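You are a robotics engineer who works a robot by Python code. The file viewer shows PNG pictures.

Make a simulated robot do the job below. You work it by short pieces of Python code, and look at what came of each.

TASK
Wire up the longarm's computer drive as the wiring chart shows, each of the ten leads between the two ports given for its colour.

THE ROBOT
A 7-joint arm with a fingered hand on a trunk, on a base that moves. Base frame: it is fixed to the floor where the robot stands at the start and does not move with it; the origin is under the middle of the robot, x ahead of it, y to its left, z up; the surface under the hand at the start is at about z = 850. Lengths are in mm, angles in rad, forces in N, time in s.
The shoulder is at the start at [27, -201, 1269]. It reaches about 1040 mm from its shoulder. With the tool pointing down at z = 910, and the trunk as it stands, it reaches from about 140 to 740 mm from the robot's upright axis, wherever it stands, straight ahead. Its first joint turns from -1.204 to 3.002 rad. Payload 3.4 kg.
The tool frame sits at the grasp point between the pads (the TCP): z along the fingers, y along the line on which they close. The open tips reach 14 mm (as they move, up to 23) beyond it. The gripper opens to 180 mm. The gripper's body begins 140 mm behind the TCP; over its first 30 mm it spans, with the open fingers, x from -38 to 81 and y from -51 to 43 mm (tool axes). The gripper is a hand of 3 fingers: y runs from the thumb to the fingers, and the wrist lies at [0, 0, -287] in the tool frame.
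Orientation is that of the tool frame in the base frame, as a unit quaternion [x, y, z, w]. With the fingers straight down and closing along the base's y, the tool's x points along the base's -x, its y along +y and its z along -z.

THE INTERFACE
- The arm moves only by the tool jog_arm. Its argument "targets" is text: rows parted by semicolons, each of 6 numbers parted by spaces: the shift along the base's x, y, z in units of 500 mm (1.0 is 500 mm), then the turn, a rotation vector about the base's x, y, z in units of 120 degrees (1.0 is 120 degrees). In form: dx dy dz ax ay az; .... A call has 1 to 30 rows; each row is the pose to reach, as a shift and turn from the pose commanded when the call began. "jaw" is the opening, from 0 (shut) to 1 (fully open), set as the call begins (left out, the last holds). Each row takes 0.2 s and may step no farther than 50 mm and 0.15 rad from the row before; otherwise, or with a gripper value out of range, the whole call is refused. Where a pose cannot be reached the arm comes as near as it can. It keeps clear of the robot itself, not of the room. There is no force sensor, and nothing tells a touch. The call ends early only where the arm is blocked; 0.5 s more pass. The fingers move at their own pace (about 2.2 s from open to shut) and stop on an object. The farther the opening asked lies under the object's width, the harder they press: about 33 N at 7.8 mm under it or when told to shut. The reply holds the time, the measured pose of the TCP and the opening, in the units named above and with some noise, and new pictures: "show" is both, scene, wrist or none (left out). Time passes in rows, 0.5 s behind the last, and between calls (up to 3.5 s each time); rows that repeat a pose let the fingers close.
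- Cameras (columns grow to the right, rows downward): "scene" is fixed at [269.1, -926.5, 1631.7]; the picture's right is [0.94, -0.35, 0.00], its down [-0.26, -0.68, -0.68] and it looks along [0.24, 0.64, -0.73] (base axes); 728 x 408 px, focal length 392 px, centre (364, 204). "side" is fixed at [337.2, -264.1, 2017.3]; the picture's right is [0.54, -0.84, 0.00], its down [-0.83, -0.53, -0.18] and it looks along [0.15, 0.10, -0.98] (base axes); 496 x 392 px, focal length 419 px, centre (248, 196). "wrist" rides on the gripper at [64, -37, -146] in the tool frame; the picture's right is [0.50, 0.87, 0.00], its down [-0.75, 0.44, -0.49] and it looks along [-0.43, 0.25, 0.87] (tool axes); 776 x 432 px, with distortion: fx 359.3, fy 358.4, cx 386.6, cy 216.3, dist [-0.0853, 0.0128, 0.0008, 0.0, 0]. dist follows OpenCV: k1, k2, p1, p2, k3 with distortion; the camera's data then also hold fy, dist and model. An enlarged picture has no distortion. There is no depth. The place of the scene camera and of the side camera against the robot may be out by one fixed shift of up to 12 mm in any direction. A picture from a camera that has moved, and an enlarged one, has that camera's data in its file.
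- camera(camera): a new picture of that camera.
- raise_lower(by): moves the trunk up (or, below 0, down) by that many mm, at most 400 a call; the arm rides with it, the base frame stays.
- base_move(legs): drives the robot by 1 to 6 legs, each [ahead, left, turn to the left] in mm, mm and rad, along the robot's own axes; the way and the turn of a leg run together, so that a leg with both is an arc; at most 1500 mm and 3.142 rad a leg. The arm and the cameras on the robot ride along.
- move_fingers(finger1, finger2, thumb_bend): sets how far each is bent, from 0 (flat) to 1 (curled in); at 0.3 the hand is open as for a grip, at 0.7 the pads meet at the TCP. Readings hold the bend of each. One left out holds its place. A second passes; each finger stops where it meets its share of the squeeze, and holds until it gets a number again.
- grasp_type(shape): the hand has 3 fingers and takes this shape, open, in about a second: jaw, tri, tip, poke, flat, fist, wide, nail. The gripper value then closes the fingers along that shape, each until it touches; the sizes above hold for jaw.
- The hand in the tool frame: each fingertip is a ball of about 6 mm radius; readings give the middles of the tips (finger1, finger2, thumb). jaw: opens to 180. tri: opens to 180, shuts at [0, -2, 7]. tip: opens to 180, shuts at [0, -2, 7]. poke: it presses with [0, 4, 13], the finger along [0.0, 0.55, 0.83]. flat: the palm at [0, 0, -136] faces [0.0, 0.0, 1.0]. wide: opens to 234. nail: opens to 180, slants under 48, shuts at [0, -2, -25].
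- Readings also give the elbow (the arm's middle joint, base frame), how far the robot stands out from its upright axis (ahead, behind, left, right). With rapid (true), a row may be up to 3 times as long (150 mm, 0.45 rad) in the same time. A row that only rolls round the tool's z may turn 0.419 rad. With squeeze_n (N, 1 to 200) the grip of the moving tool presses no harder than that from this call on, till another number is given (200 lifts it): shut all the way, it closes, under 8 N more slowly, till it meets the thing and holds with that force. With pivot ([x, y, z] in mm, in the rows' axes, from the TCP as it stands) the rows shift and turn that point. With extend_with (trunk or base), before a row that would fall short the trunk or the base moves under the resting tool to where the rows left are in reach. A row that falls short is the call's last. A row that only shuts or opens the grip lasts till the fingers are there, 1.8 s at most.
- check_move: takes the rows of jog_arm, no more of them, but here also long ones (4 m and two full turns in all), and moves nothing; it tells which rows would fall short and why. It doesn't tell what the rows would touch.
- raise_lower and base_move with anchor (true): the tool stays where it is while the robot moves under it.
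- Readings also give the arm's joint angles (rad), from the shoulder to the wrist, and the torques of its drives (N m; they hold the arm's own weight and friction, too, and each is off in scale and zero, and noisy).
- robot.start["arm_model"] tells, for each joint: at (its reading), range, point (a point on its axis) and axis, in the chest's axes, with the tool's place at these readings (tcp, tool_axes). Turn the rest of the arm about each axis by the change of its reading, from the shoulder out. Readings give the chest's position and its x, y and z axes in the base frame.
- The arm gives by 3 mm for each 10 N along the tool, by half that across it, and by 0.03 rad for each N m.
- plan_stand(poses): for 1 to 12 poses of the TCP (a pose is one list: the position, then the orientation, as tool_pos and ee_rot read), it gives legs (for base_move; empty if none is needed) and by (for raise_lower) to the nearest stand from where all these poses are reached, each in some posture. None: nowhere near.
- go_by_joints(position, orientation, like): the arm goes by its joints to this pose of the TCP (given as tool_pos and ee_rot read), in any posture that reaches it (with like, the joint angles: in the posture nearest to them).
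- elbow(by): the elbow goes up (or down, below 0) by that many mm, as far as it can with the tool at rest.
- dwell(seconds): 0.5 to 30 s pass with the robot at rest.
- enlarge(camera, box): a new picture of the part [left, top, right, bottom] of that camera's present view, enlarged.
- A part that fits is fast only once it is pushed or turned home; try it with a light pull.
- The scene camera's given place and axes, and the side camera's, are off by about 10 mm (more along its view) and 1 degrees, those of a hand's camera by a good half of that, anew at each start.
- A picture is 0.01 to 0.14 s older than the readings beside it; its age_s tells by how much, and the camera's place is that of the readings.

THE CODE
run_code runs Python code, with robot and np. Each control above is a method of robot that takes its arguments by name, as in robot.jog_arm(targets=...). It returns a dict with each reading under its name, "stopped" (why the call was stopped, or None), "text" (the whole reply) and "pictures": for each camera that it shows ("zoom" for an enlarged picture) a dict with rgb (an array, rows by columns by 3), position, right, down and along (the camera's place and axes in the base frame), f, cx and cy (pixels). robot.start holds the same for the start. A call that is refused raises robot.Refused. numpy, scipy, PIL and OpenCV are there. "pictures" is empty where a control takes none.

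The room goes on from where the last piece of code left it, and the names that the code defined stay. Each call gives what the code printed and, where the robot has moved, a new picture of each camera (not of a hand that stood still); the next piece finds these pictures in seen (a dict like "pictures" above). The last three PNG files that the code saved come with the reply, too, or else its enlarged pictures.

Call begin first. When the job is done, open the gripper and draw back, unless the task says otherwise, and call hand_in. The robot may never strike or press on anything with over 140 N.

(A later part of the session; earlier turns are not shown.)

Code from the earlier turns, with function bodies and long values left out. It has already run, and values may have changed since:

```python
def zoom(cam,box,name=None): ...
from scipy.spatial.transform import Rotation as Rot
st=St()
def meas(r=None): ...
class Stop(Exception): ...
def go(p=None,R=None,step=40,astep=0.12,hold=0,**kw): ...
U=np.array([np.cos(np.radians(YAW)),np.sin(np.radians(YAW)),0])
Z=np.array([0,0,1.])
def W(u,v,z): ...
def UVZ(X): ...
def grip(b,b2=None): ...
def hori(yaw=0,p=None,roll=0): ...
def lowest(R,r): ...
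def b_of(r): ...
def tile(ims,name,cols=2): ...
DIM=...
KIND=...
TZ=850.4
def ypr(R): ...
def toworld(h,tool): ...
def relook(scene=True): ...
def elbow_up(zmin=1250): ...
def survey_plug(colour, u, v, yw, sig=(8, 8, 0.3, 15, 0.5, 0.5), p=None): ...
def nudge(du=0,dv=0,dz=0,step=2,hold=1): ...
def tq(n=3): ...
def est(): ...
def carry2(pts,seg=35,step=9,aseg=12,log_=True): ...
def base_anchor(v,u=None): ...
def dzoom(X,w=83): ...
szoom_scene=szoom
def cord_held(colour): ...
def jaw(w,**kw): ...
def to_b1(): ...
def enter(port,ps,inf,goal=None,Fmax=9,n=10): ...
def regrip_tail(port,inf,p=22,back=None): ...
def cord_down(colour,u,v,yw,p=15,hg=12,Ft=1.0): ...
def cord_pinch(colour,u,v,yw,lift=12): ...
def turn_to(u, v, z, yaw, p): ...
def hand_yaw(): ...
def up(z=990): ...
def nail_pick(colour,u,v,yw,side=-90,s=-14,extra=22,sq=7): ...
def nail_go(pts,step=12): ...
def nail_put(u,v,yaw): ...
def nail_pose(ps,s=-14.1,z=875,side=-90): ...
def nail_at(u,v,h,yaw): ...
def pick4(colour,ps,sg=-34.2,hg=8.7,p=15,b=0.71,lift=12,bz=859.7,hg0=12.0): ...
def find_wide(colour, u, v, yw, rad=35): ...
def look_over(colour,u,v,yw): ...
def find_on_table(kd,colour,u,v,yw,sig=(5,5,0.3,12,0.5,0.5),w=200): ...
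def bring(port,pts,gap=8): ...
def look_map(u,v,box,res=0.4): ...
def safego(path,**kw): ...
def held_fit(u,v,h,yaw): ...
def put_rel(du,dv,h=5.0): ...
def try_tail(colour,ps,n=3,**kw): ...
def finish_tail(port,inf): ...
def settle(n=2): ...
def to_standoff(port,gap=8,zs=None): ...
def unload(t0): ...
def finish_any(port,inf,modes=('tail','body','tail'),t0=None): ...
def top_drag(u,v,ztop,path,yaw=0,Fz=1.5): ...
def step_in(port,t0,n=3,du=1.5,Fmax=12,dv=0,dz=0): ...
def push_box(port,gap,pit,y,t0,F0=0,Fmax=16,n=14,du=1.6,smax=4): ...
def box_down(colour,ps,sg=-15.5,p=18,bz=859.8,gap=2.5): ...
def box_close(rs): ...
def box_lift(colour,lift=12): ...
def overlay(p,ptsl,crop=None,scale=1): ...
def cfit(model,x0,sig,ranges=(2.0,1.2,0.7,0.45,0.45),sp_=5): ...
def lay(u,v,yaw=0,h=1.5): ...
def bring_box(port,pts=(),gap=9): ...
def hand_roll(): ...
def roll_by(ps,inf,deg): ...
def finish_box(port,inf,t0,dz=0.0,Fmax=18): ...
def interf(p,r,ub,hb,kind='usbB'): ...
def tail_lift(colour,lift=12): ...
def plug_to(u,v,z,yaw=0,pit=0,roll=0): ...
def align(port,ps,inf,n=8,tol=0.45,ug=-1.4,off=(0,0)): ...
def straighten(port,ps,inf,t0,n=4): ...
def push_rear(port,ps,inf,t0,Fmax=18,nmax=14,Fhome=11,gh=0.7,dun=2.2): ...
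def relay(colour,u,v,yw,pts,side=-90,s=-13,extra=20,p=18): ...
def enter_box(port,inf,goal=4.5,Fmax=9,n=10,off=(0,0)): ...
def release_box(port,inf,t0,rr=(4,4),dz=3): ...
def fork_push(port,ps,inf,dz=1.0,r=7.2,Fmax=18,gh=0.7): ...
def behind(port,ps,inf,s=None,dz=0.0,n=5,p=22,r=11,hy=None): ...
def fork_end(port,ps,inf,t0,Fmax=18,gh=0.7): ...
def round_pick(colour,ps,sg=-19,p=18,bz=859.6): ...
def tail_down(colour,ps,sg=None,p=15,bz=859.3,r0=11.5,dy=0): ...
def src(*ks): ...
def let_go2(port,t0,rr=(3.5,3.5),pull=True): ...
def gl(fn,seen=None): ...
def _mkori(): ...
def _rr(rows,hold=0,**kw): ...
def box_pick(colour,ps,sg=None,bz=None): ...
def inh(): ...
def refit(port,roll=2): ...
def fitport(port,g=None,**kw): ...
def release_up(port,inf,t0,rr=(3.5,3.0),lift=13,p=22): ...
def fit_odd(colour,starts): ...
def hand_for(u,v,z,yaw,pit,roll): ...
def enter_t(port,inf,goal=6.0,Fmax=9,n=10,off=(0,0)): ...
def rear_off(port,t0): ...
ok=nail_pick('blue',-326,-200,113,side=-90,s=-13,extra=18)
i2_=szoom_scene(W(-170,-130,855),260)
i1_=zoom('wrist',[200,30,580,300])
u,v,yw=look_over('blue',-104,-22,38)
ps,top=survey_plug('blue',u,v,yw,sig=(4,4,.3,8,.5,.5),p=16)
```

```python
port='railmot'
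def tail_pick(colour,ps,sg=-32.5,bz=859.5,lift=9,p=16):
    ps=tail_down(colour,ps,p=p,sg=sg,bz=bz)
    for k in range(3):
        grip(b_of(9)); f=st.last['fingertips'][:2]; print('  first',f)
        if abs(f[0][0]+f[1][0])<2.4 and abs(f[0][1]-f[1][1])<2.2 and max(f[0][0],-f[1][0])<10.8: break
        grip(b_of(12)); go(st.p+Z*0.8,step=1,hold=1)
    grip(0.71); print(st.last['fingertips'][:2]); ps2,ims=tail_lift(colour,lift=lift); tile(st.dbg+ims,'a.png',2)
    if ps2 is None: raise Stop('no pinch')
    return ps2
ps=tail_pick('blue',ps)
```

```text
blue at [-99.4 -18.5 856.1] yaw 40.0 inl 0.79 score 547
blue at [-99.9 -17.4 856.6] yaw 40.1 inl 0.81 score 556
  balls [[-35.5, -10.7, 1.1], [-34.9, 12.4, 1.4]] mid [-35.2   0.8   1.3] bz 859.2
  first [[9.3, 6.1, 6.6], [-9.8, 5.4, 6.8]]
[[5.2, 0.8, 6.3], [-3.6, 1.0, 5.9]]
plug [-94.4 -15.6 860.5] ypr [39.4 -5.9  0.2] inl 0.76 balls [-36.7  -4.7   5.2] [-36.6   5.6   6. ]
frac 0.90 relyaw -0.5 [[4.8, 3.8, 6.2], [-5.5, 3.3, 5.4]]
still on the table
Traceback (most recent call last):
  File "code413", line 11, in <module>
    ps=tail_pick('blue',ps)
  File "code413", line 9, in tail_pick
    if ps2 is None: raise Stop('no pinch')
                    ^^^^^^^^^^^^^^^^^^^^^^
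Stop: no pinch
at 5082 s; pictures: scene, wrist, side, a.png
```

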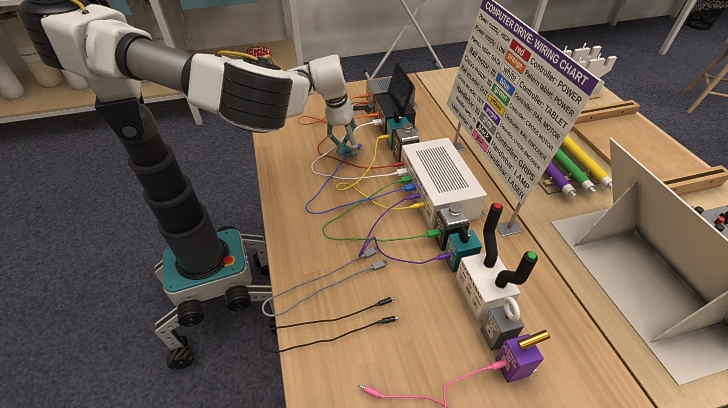

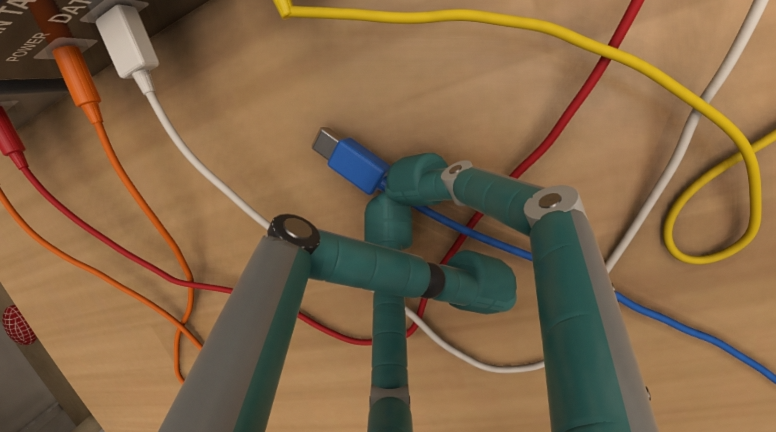

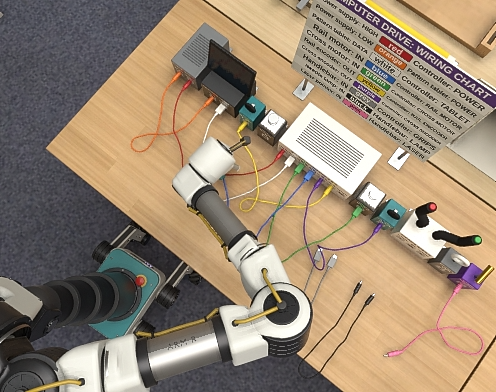

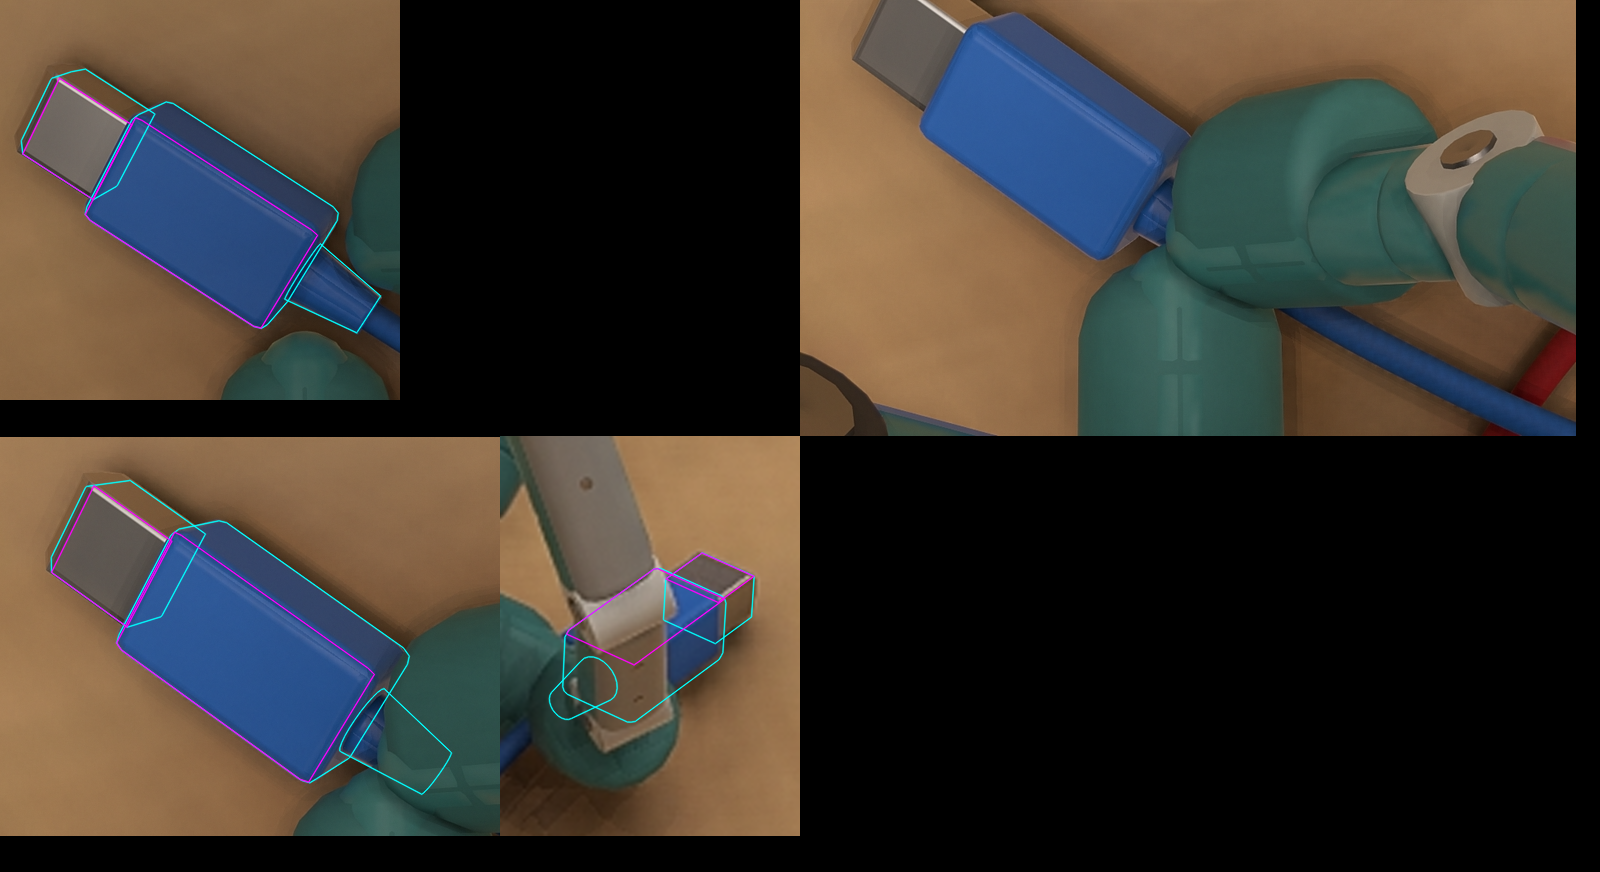

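```python
def redo_tail(colour,**kw):
    g=toworld(st.H,meas()); d=DIM[KIND[colour]]; t0=tq(2)
    go(st.p-Z*max(0,g[0][2]-(TZ+d['hh'])-0.5),step=2,hold=1); grip(b_of(9)); grip(b_of(13)); go(st.p+Z*22,step=6); grip(b_of(22))
    q=UVZ(g[0]); ps,im=find_on_table(KIND[colour],colour,q[0],q[1],ypr(g[1])[0],(6,6,.3,10,.5,.5))
    return tail_pick(colour,ps,**kw)
ps=redo_tail('blue',sg=-32.0,bz=858.6)
```

```text
blue at [-96.5 -13.9 856.8] yaw 42.2 inl 0.80 score 549
blue at [-95.1 -14.3 857. ] yaw 41.9 inl 0.82 score 567
blue at [-95.5 -15.1 856.2] yaw 42.7 inl 0.82 score 556
  balls [[-35.2, -11.0, 1.2], [-35.0, 11.8, 1.3]] mid [-35.1   0.4   1.2] bz 859.0
  first [[9.2, 6.2, 7.8], [-8.9, 6.3, 7.6]]
[[4.7, 1.1, 6.6], [-3.7, 1.8, 6.1]]
plug [-87.8 -18.6 859.4] ypr [30.1 -9.2  1.2] inl 0.74 balls [-36.5  -4.7   3.4] [-36.1   5.7   4.4]
frac 0.88 relyaw -11.9 [[4.4, 4.6, 6.6], [-5.6, 1.6, 6.2]]
still on the table
Traceback (most recent call last):
  File "code414", line 6, in <module>
    ps=redo_tail('blue',sg=-32.0,bz=858.6)
  File "code414", line 5, in redo_tail
    return tail_pick(colour,ps,**kw)
  File "code413", line 9, in tail_pick
    if ps2 is None: raise Stop('no pinch')
                    ^^^^^^^^^^^^^^^^^^^^^^
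Stop: no pinch
at 5102 s; pictures: scene, wrist, side, a.png
```

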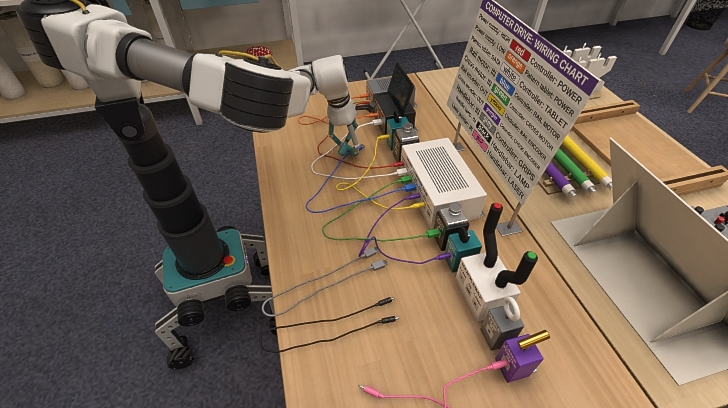

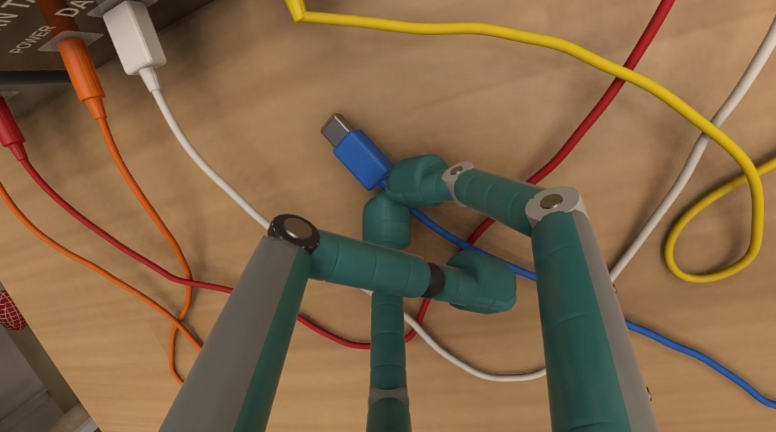

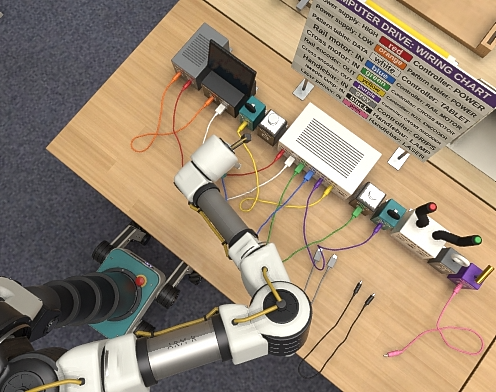

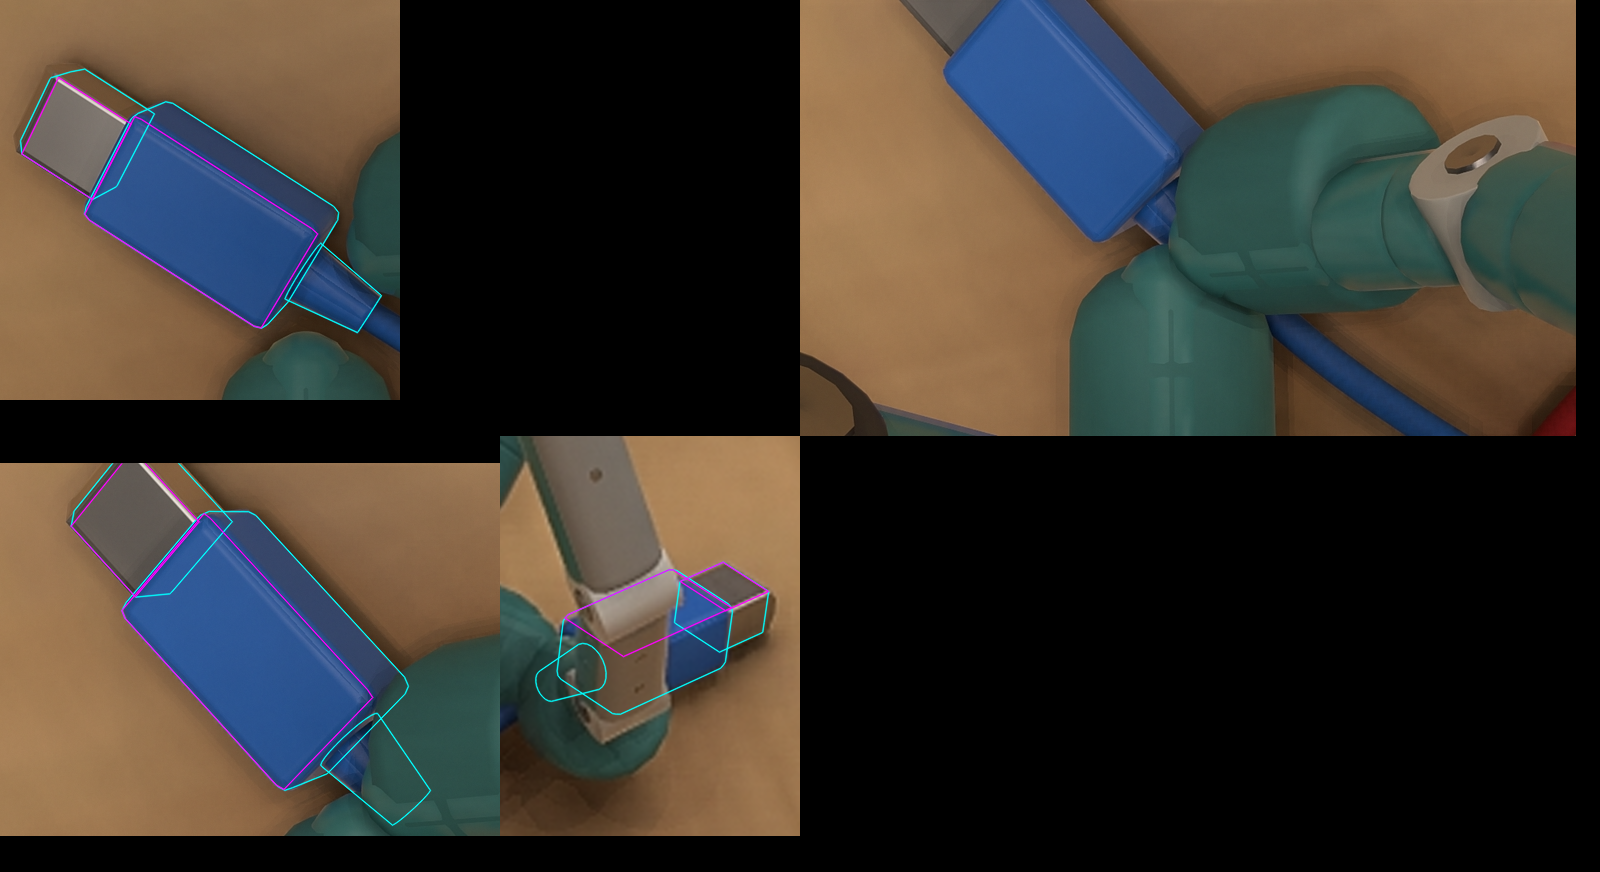

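```python
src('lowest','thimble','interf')
for p in (0,5,10,16,22):
    try: print(p,lowest(hori(0,p),8))
    except Exception as e: print(e)
```

```text
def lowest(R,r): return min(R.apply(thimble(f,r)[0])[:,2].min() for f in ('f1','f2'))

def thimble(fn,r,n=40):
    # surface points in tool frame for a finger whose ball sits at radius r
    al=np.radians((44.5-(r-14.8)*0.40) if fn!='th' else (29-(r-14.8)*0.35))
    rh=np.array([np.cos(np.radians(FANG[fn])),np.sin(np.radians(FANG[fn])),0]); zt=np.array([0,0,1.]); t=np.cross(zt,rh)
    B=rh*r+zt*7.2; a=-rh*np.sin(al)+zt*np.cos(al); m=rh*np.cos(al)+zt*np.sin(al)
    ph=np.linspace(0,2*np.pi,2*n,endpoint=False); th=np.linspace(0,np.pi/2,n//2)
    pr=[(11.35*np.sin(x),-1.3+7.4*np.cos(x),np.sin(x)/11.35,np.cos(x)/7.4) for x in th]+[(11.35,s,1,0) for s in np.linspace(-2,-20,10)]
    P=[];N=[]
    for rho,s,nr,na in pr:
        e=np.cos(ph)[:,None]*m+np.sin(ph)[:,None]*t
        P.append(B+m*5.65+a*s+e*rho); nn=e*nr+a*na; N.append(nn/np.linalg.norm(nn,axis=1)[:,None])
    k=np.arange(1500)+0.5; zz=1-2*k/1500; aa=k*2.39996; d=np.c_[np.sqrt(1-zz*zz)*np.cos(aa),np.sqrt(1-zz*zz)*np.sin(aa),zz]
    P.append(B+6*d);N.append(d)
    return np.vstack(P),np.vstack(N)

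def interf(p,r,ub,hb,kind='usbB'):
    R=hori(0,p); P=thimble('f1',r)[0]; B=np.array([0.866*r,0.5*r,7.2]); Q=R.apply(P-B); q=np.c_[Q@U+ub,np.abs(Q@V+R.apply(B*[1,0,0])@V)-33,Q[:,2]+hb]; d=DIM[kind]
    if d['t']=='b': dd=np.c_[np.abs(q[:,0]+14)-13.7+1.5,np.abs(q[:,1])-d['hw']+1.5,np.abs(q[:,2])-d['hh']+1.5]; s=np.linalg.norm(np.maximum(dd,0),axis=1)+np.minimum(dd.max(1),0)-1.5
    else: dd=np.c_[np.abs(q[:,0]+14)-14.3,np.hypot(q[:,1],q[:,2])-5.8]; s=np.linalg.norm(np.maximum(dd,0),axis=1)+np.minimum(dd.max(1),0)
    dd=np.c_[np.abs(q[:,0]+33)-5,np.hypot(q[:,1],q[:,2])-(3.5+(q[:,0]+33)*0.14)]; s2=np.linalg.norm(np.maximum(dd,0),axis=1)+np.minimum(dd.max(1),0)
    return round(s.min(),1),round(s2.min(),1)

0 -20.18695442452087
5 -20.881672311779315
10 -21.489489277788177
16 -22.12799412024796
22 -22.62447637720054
at 5102 s; pictures: none, as the robot has not moved
```

```python
def tail_pick(colour,ps,sg=-32.5,bz=859.5,lift=12,p=16):
    ps=tail_down(colour,ps,p=p,sg=sg,bz=bz)
    for k in range(3):
        grip(b_of(9)); f=st.last['fingertips'][:2]; print('  first',f)
        if abs(f[0][0]+f[1][0])<2.4 and abs(f[0][1]-f[1][1])<2.2 and max(f[0][0],-f[1][0])<10.8: break
        grip(b_of(12)); go(st.p+Z*0.8,step=1,hold=1)
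    grip(0.71); print(st.last['fingertips'][:2]); ps2,ims=tail_lift(colour,lift=lift); tile(st.dbg[1:]+ims,'a.png',2)
    return ps2
ps=redo_tail('blue',sg=-32.5,bz=858.2,p=6)
```

```text
blue at [-88.1 -16.6 856.4] yaw 32.1 inl 0.79 score 558
blue at [-90.4 -16.3 856.8] yaw 31.8 inl 0.87 score 550
blue at [-89.7 -17.3 856.8] yaw 33.2 inl 0.86 score 565
  balls [[-33.9, -10.2, 1.3], [-34.7, 13.0, 0.8]] mid [-34.3   1.4   1. ] bz 858.1
blue at [-89.7 -17.3 856.7] yaw 33.2 inl 0.86 score 563
  balls [[-33.9, -10.2, 1.3], [-34.7, 13.0, 0.9]] mid [-34.3   1.4   1.1] bz 858.1
  first [[7.9, 4.7, 7.0], [-10.8, 7.3, 5.4]]
  first [[10.3, 6.1, 6.5], [-10.9, 5.8, 6.7]]
  first [[9.9, 5.8, 7.6], [-9.2, 6.0, 7.0]]
[[6.6, 0.6, 7.7], [-6.2, 1.6, 7.6]]
plug [-84.5 -15.8 864.7] ypr [34.3 -6.  -1.3] inl 0.68 balls [-35.7  -4.8   3.1] [-34.4   6.4   2.4]
frac 0.92 relyaw 2.3 [[4.7, 2.2, 6.6], [-6.5, 1.5, 7.8]]
at 5131 s; pictures: scene, wrist, side, a.png
```

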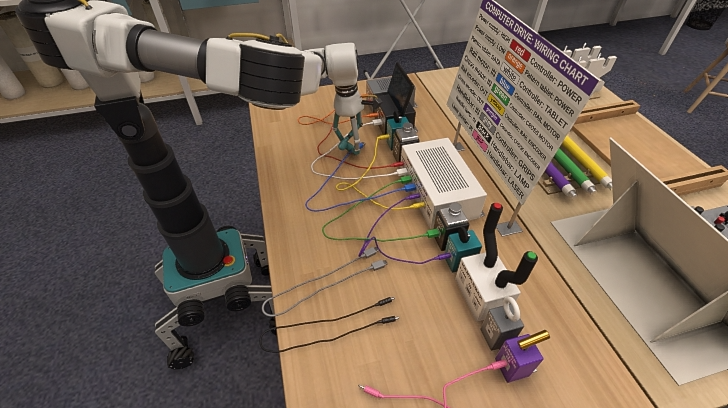

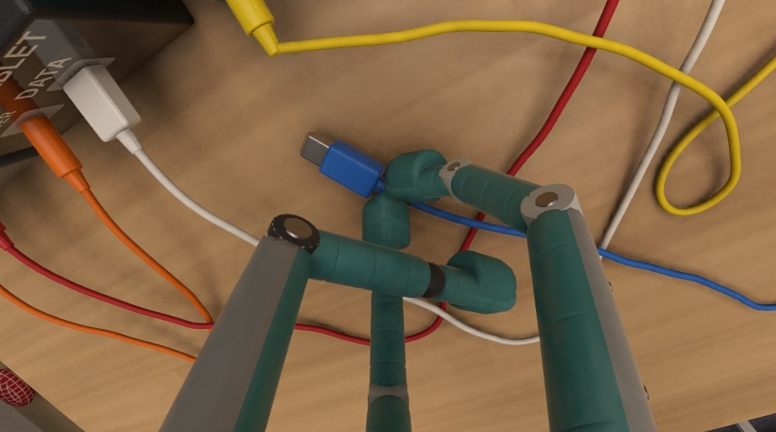

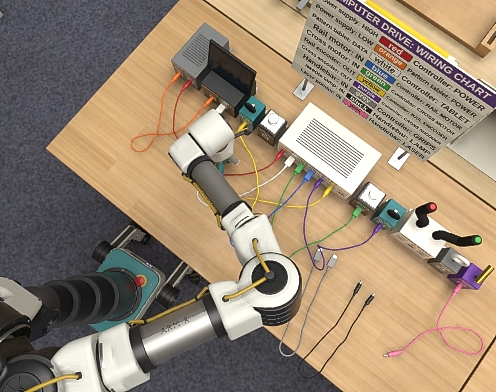

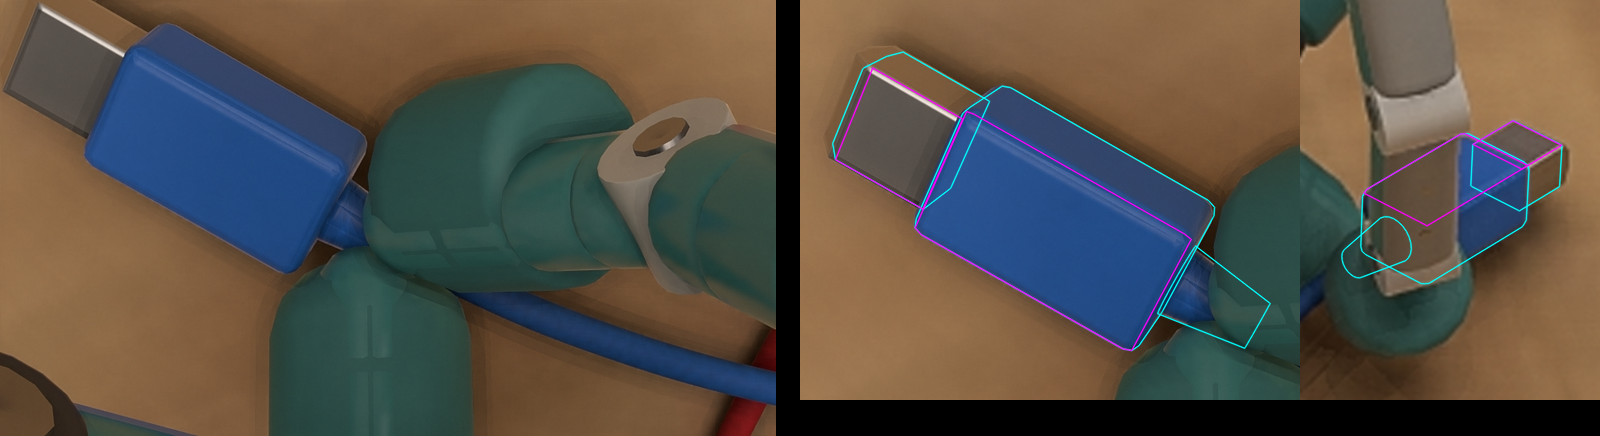

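```python
carry2([(-85,-20,885,30),(-75,-45,915,20),(-42,-97,912,0),(-34,-97,893,0)],seg=25,step=6,aseg=10); inh()
ps,im=relook(); ps,inf,im=to_standoff(port,gap=8); ps,inf,ims=align(port,ps,inf,ug=-1.8); print(st.last['fingertips'][:2])
tile([im]+ims[-1:],'a.png',1)
```

```text
relyaw [2.8, 2.8, 2.8, 2.7, 1.7, 1.8, 1.7]
plug [-35. -97. 893.] [-0.1 -1.3 -1. ] H [ -1.9 -32.1  16.1] [[4.7, 2.2, 6.6], [-6.6, 2.9, 8.0]] [322.4, -315.5, 1321.0]
plug [-32.9 -96.6 890. ] ypr [ 1.1 -4.5 -6.2] inl 0.85 balls [-36.2  -6.8   6.1] [-36.1   4.6   5.8]
tip [-7.4 -0.6  1.4] root [-19.2  -0.6   1.4] ypr [-0.1 -0.2 -7.7] inl 0.86 ncc 0.75 dt [-0.1 -1.9  1.9] [0.  0.2] balls [-36.6  -6.4   4.8] [-36.5   5.    4.9]
tip [-5.3 -0.7  0.9] root [-17.2  -0.7   1. ] ypr [-0.  -0.3 -8.2] inl 0.84 ncc 0.77 dt [ 0.7 -1.7  0.7] [0.1 0.2] balls [-36.4  -6.3   4.4] [-36.6   5.7   4.2]
tip [-2.8 -0.6  0.4] root [-14.6  -0.6   0.4] ypr [ 0.  -0.3 -8.4] inl 0.85 ncc 0.75 dt [ 0.9 -0.6  0.8] [0.  0.2] balls [-36.3  -6.2   4.1] [-36.5   5.8   3.9]
tip [-1.4 -0.4  0.1] root [-13.3  -0.4   0.1] ypr [ 0.  -0.2 -8.5] inl 0.85 ncc 0.76 dt [ 0.1 -0.6  0.3] [0.  0.1] balls [-36.3  -6.1   4. ] [-36.4   5.9   3.7]
[[4.7, 2.2, 6.6], [-7.1, 3.3, 8.4]]
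at 5143 s; pictures: scene, wrist, side, a.png
```

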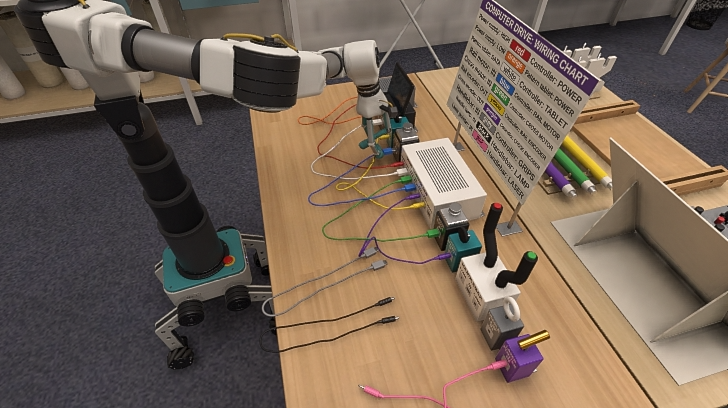

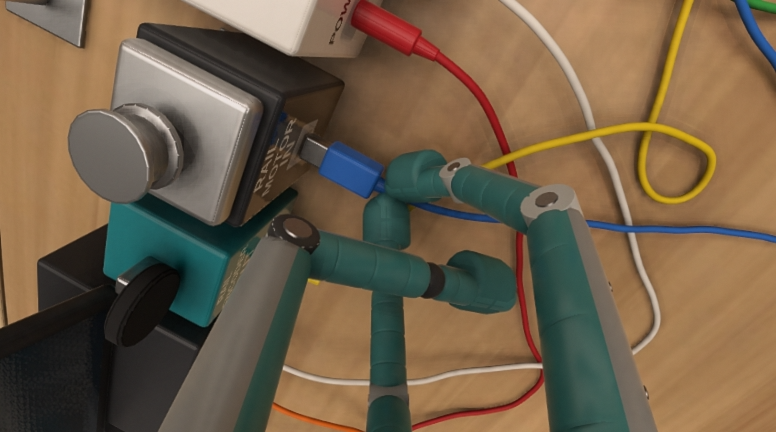

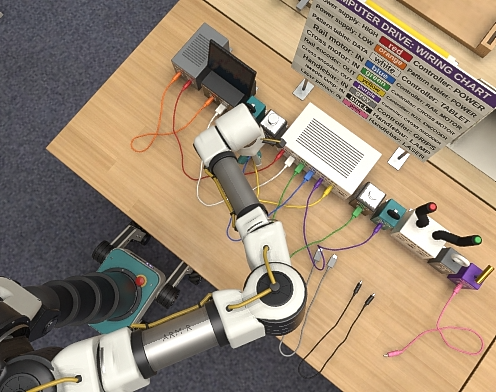

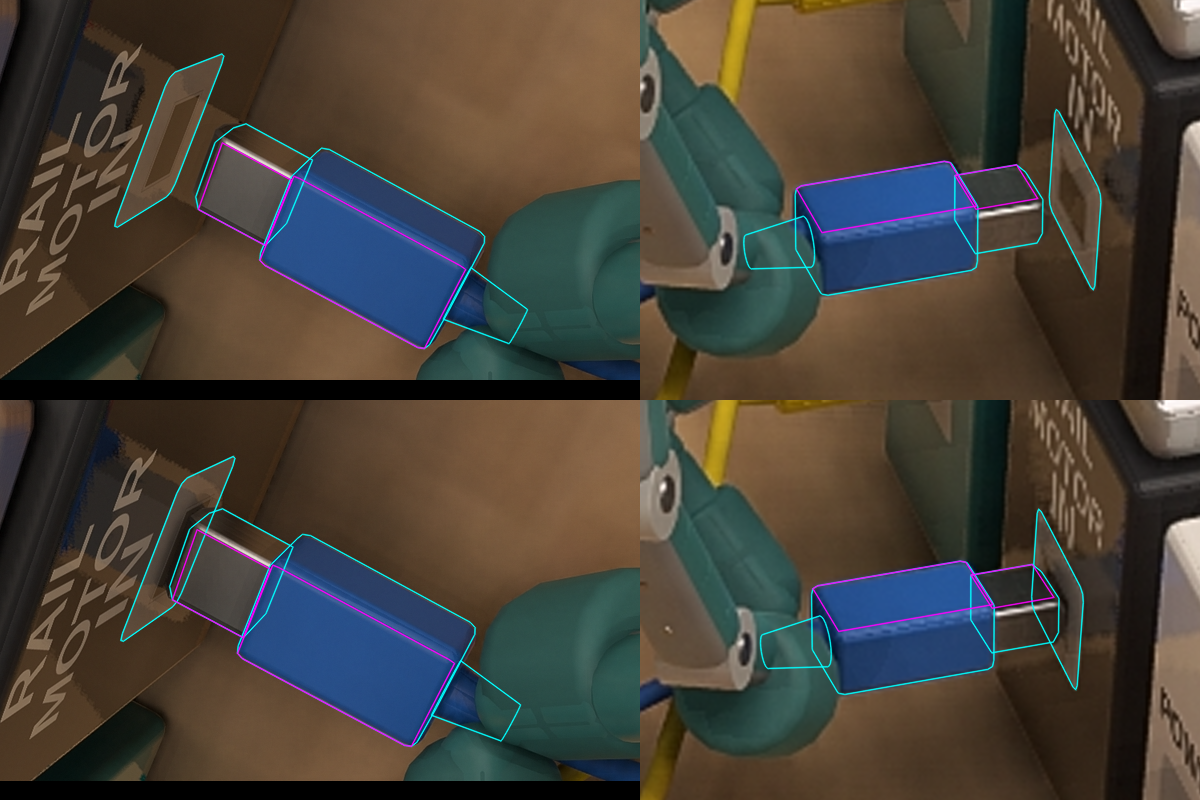

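```python
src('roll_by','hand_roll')
nudge(-4,0,0,hold=0); ps,inf,im=fitport(port)
def roll_fix(ps,inf,deg):
    Q=Rot.from_rotvec(ps[1].apply([1,0,0])*np.radians(deg)); c=ps[0]-inf['dt']-(meas()[0]-st.p)
    go(c+Q.apply(st.p-c),Q*st.R,step=2,astep=0.03,hold=1)
roll_fix(ps,inf,1.0-ypr(ps[1])[2]); ps,inf,im=fitport(port); print(hand_roll())
ps,inf,ims=align(port,ps,inf,ug=-1.8); tile([im]+ims[-1:],'a.png',1)
```

```text
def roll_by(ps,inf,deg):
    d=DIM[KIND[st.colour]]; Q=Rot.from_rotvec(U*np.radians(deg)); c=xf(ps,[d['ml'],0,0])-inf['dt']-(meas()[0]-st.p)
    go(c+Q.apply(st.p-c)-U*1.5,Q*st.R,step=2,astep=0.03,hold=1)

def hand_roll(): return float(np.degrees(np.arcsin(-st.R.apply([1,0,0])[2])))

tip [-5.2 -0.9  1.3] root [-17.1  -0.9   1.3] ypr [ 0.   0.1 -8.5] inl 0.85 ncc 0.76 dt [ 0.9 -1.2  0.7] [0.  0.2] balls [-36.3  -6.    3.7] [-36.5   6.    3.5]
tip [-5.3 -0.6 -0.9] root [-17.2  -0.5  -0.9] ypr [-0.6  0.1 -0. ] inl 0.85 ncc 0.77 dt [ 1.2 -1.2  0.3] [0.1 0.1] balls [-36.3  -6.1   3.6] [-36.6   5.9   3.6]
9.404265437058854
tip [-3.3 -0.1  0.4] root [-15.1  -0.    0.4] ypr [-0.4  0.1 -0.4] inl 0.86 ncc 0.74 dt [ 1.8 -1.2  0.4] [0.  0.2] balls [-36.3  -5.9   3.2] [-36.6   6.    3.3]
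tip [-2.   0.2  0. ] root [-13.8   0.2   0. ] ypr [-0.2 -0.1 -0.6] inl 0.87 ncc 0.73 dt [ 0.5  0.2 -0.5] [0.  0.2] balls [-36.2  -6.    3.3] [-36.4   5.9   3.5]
at 5147 s; pictures: scene, wrist, side, a.png
```

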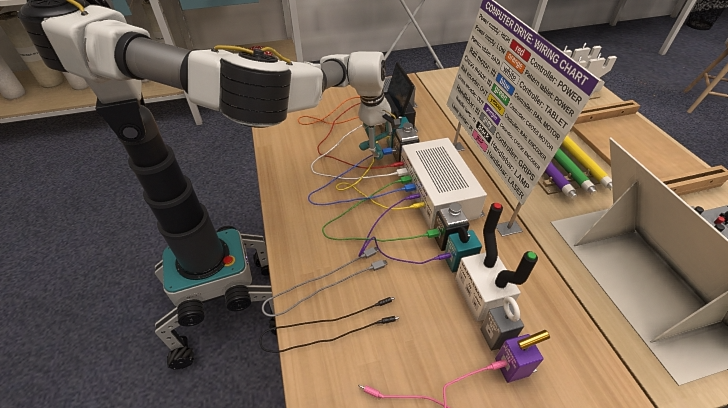

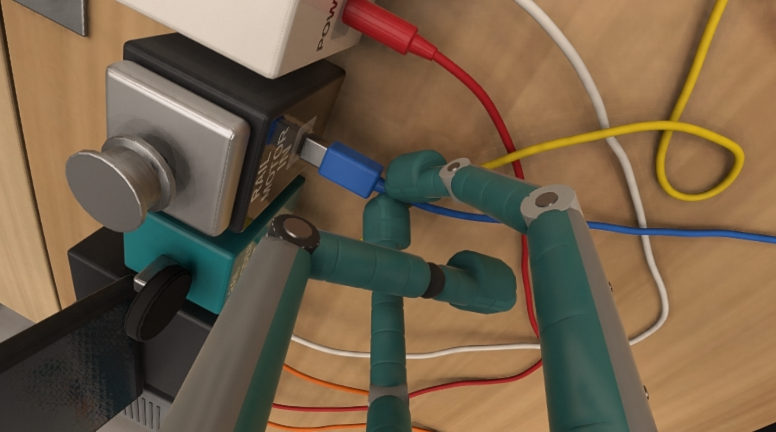

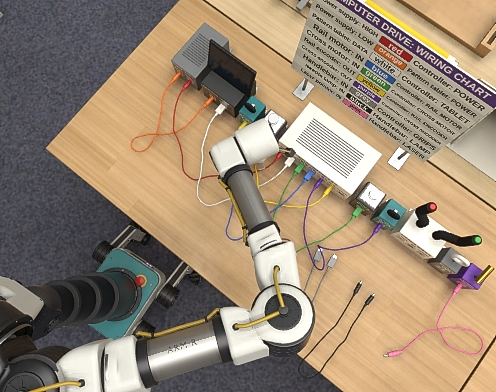

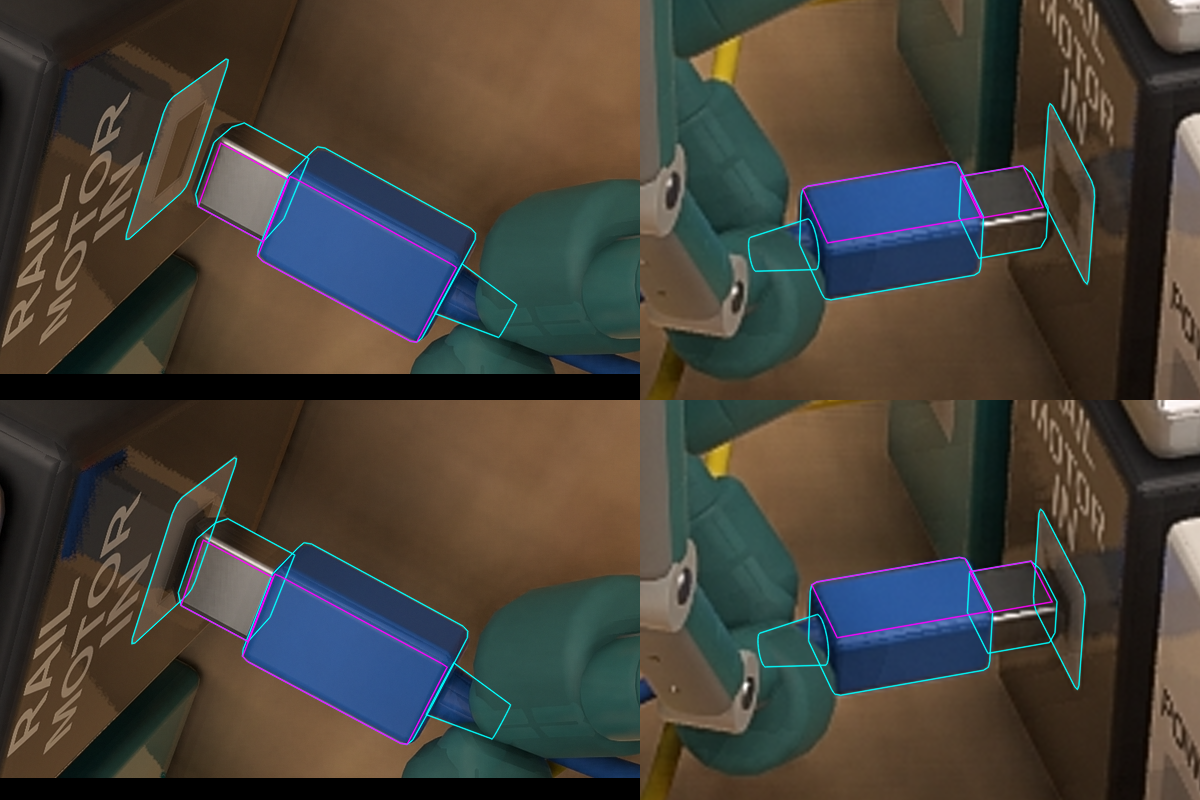

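```python
H0=st.H; o=[]
for rr_ in (-1,3,6,9):
    st.H=H0; ps,inf,im=refit(port,rr_); o.append(im)
st.H=H0; tile([o[0],o[2],o[3]],'a.png',1)
```

```text
tip [-2.1 -0.1  0.2] root [-13.9  -0.1   0.3] ypr [-0.2 -0.1 -0.7] inl 0.86 ncc 0.72 dt [ 0.4 -0.1 -0.2] [0.  0.2] balls [-36.3  -6.1   3.4] [-36.4   5.9   3.6]
tip [-2.2 -0.2  0.4] root [-14.1  -0.3   0.5] ypr [ 0.2 -0.6  1.8] inl 0.89 ncc 0.73 dt [ 0.4 -0.2 -0. ] [-0.   0.1] balls [-36.2  -5.7   3.3] [-36.3   6.3   2.9]
tip [-2.   0.   0.1] root [-13.8   0.    0.1] ypr [-0.   0.   6.7] inl 0.86 ncc 0.73 dt [ 0.5 -0.  -0.3] [0.  0.2] balls [-36.3  -5.5   4.3] [-36.5   6.4   2.9]
tip [-2.1 -0.1  0.3] root [-14.   -0.2   0.3] ypr [ 0.3 -0.4  8.4] inl 0.82 ncc 0.73 dt [ 0.4 -0.2 -0.2] [0.  0.2] balls [-36.3  -5.2   4.1] [-36.4   6.6   2.3]
at 5147 s; pictures: a.png
```

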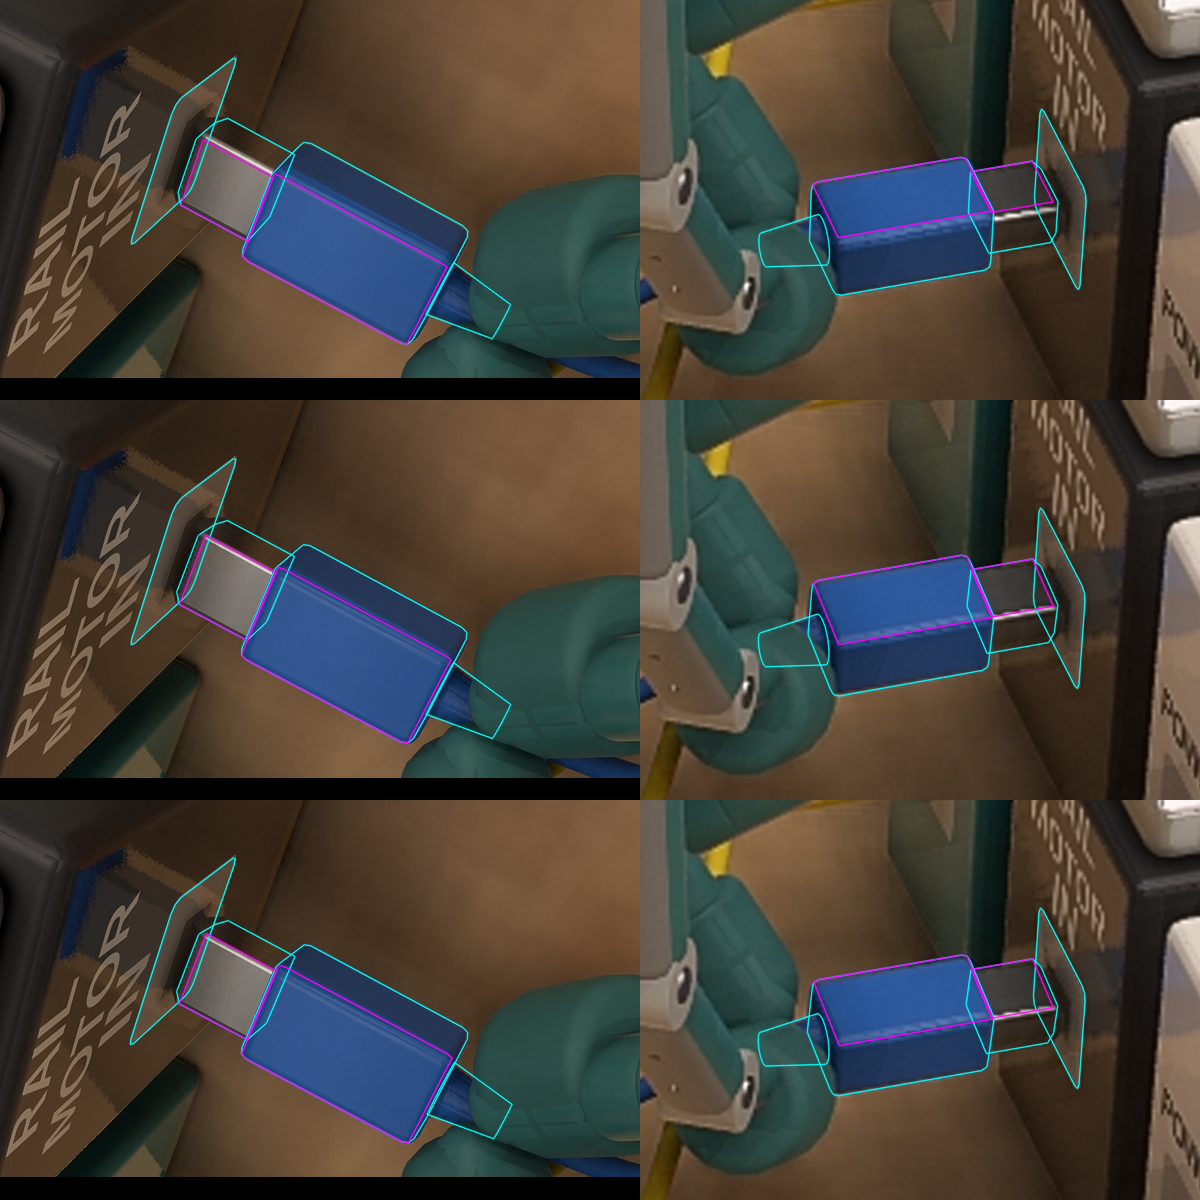

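```python
st.H=H0; ps,inf,im=refit(port,6)
nudge(-1.5,0,0,hold=0); ps=(ps[0]-U*1.5,ps[1]); roll_fix(ps,inf,-4.5); ps,inf,im=refit(port,2); print(hand_roll())
ps,inf,ims=align(port,ps,inf,ug=-1.8); ps,inf,im=refit(port,2)
tile([im],'a.png',1)
```

```text
tip [-2.2 -0.3  0.4] root [-14.1  -0.4   0.5] ypr [ 0.3 -0.5  6.9] inl 0.86 ncc 0.72 dt [ 0.4 -0.4 -0.1] [0.  0.2] balls [-36.2  -5.3   3.9] [-36.3   6.6   2.4]
tip [-3.4  0.   0.8] root [-15.3   0.    0.7] ypr [0.1 0.4 2.3] inl 0.84 ncc 0.77 dt [ 0.8 -0.   0.7] [0.1 0.2] balls [-36.5  -5.4   4.2] [-36.6   6.5   2.8]
4.911391390799816
tip [-2.3 -0.1 -0.2] root [-14.1  -0.2  -0.1] ypr [ 0.7 -0.2  3.3] inl 0.82 ncc 0.75 dt [ 1.6 -0.   0.5] [0.  0.2] balls [-36.3  -5.1   3.9] [-36.4   6.7   2.2]
tip [-2.2 -0.1  0.1] root [-14.1  -0.2   0.1] ypr [0.3 0.2 0.1] inl 0.77 ncc 0.76 dt [1.6 0.1 0.7] [0.  0.2] balls [-36.3  -5.5   3.8] [-36.4   6.4   2.8]
at 5149 s; pictures: scene, wrist, side, a.png
```

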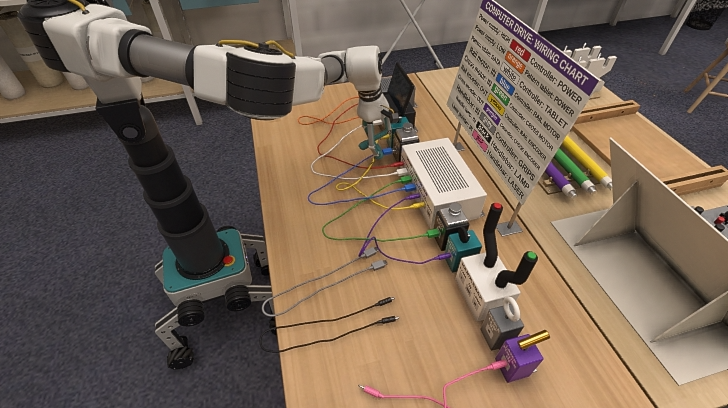

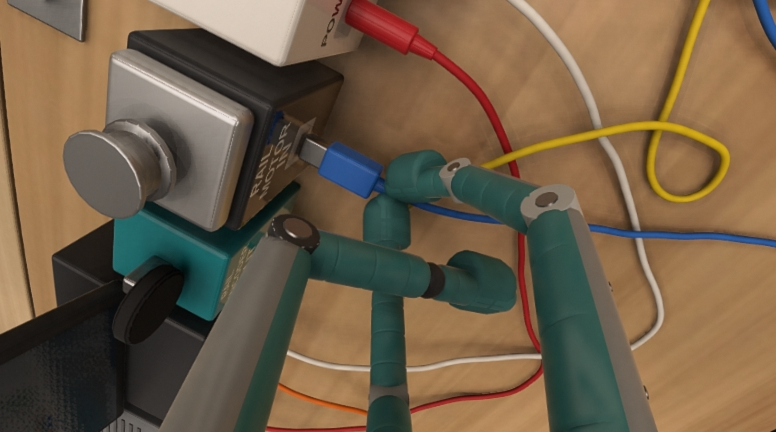

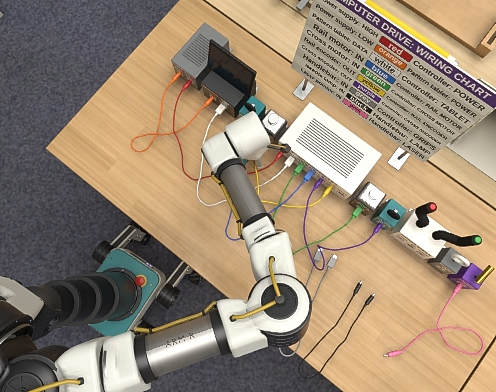

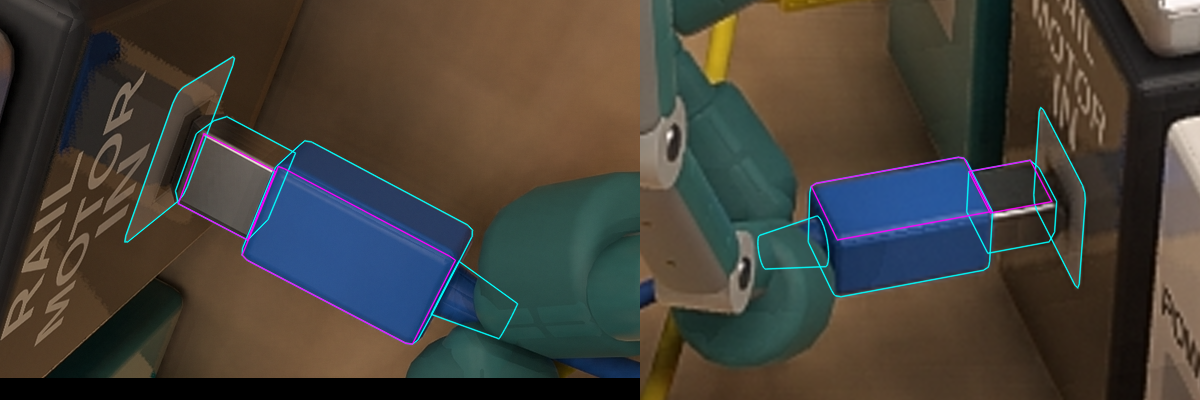

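```python
ps,inf,ims,t0=enter_t(port,inf,goal=5.6,Fmax=8); tile(ims[-2:],'a.png',1)
```

```text
tip [-0.6  0.1  0.7] root [-12.5   0.    0.7] ypr [ 0.5  0.1 -3.6] inl 0.87 ncc 0.72 dt [ 1.3 -0.4  0.3] [0.  0.2] balls [-36.5  -5.7   3.2] [-36.6   6.2   3. ]
     F [-0.4 -0.   1. ] [[4.7, 2.2, 6.6], [-7.1, 3.3, 8.4]]
tip [0.5 0.3 0.7] root [-11.3   0.4   0.4] ypr [-0.6  1.5 -5. ] inl 0.89 ncc 0.70 dt [ 0.4 -1.6  0.4] [0.1 0.2] balls [-37.3  -6.7   2.9] [-37.4   6.7   4.8]
     F [0.9 0.1 0.1] [[5.4, 3.6, 7.1], [-8.1, 4.3, 7.4]]
tip [ 0.7 -0.4  1.3] root [-11.1  -0.2   0.8] ypr [-0.8  2.3 -5.2] inl 0.91 ncc 0.67 dt [ 1.  -1.2  0.5] [0.1 0.2] balls [-36.5  -6.8   3.3] [-35.8   5.    5.1]
     F [ 1.9  0.1 -0.2] [[5.4, 3.6, 7.1], [-6.6, 3.4, 7.4]]
tip [ 0.8 -0.3  1.1] root [-11.1  -0.3   0.5] ypr [-0.2  2.9 -5.2] inl 0.92 ncc 0.66 dt [ 1.1 -1.3  0.3] [0.  0.2] balls [-36.4  -6.8   3.3] [-35.5   5.1   5. ]
     F [ 1.8 -0.2 -0.4] [[5.4, 3.6, 7.1], [-6.6, 3.4, 7.4]]
tip [ 1.3 -0.4  1.1] root [-10.6  -0.5   0.3] ypr [ 0.2  3.9 -4.7] inl 0.91 ncc 0.66 dt [ 1.8 -0.5  0.8] [0.1 0.2] balls [-36.2  -7.    3.9] [-35.    5.5   5.3]
     F [ 2.4 -0.8 -0.1] [[5.4, 4.1, 6.7], [-7.2, 3.7, 7.4]]
tip [ 1.9 -0.   0.8] root [-9.9  0.2  0.2] ypr [-1.4  2.8 -5. ] inl 0.91 ncc 0.60 dt [ 1.2 -1.1  0.5] [0.1 0.2] balls [-35.4  -6.8   3.6] [-36.2   5.4   4.4]
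     F [ 2.7 -0.2  0.9] [[5.4, 4.1, 6.7], [-6.7, 5.4, 7.8]]
gap 9.5 depth 2.3 yaw 0.6 pit 1.1 roll -3.7 off [-0.1  0.4] inl 0.89 ncc 0.56 score 1012 dt [ 0.9 -0.5  0.2] balls [-35.8  -6.1   2.3] [-35.5   6.3   4. ]
     F [ 3.9 -0.2  0.3] [[5.2, 5.0, 7.9], [-7.3, 5.5, 8.0]]
gap 7.3 depth 4.6 yaw -0.8 pit 1.4 roll -3.2 off [-0.   0.3] inl 0.91 ncc 0.64 score 998 dt [ 0.6 -0.6  0.4] balls [-36.8  -5.2   3.2] [-35.    5.    3.7]
     F [ 3.4 -0.2  0.7] [[4.5, 6.6, 6.8], [-5.8, 5.4, 7.9]]
gap 6.8 depth 5.0 yaw -0.3 pit 1.4 roll -3.3 off [-0.1  0.3] inl 0.90 ncc 0.68 score 1009 dt [-0.2 -0.9 -0.1] balls [-36.7  -5.5   3.6] [-34.8   4.7   4.1]
     F [ 4.7  0.  -0.1] [[4.5, 6.6, 6.8], [-5.8, 5.4, 7.9]]
gap 6.6 depth 5.3 yaw 0.3 pit 1.3 roll -3.2 off [-0.1  0.3] inl 0.92 ncc 0.65 score 1001 dt [ 0.9 -0.4  0.8] balls [-36.1  -5.5   3.7] [-35.8   5.2   4. ]
     F [ 4.6 -0.2  1.3] [[4.5, 6.6, 6.8], [-6.1, 7.1, 7.9]]
gap 6.2 depth 5.7 yaw -0.6 pit 1.4 roll -3.4 off [-0.1  0.3] inl 0.92 ncc 0.65 score 992 dt [ 1.5 -0.1 -0.1] balls [-35.8  -5.9   4.1] [-35.6   5.1   4. ]
     F [ 6.  -0.3  0.9] [[4.9, 7.5, 6.5], [-6.0, 8.0, 8.1]]
at 5164 s; pictures: scene, wrist, side, a.png
```

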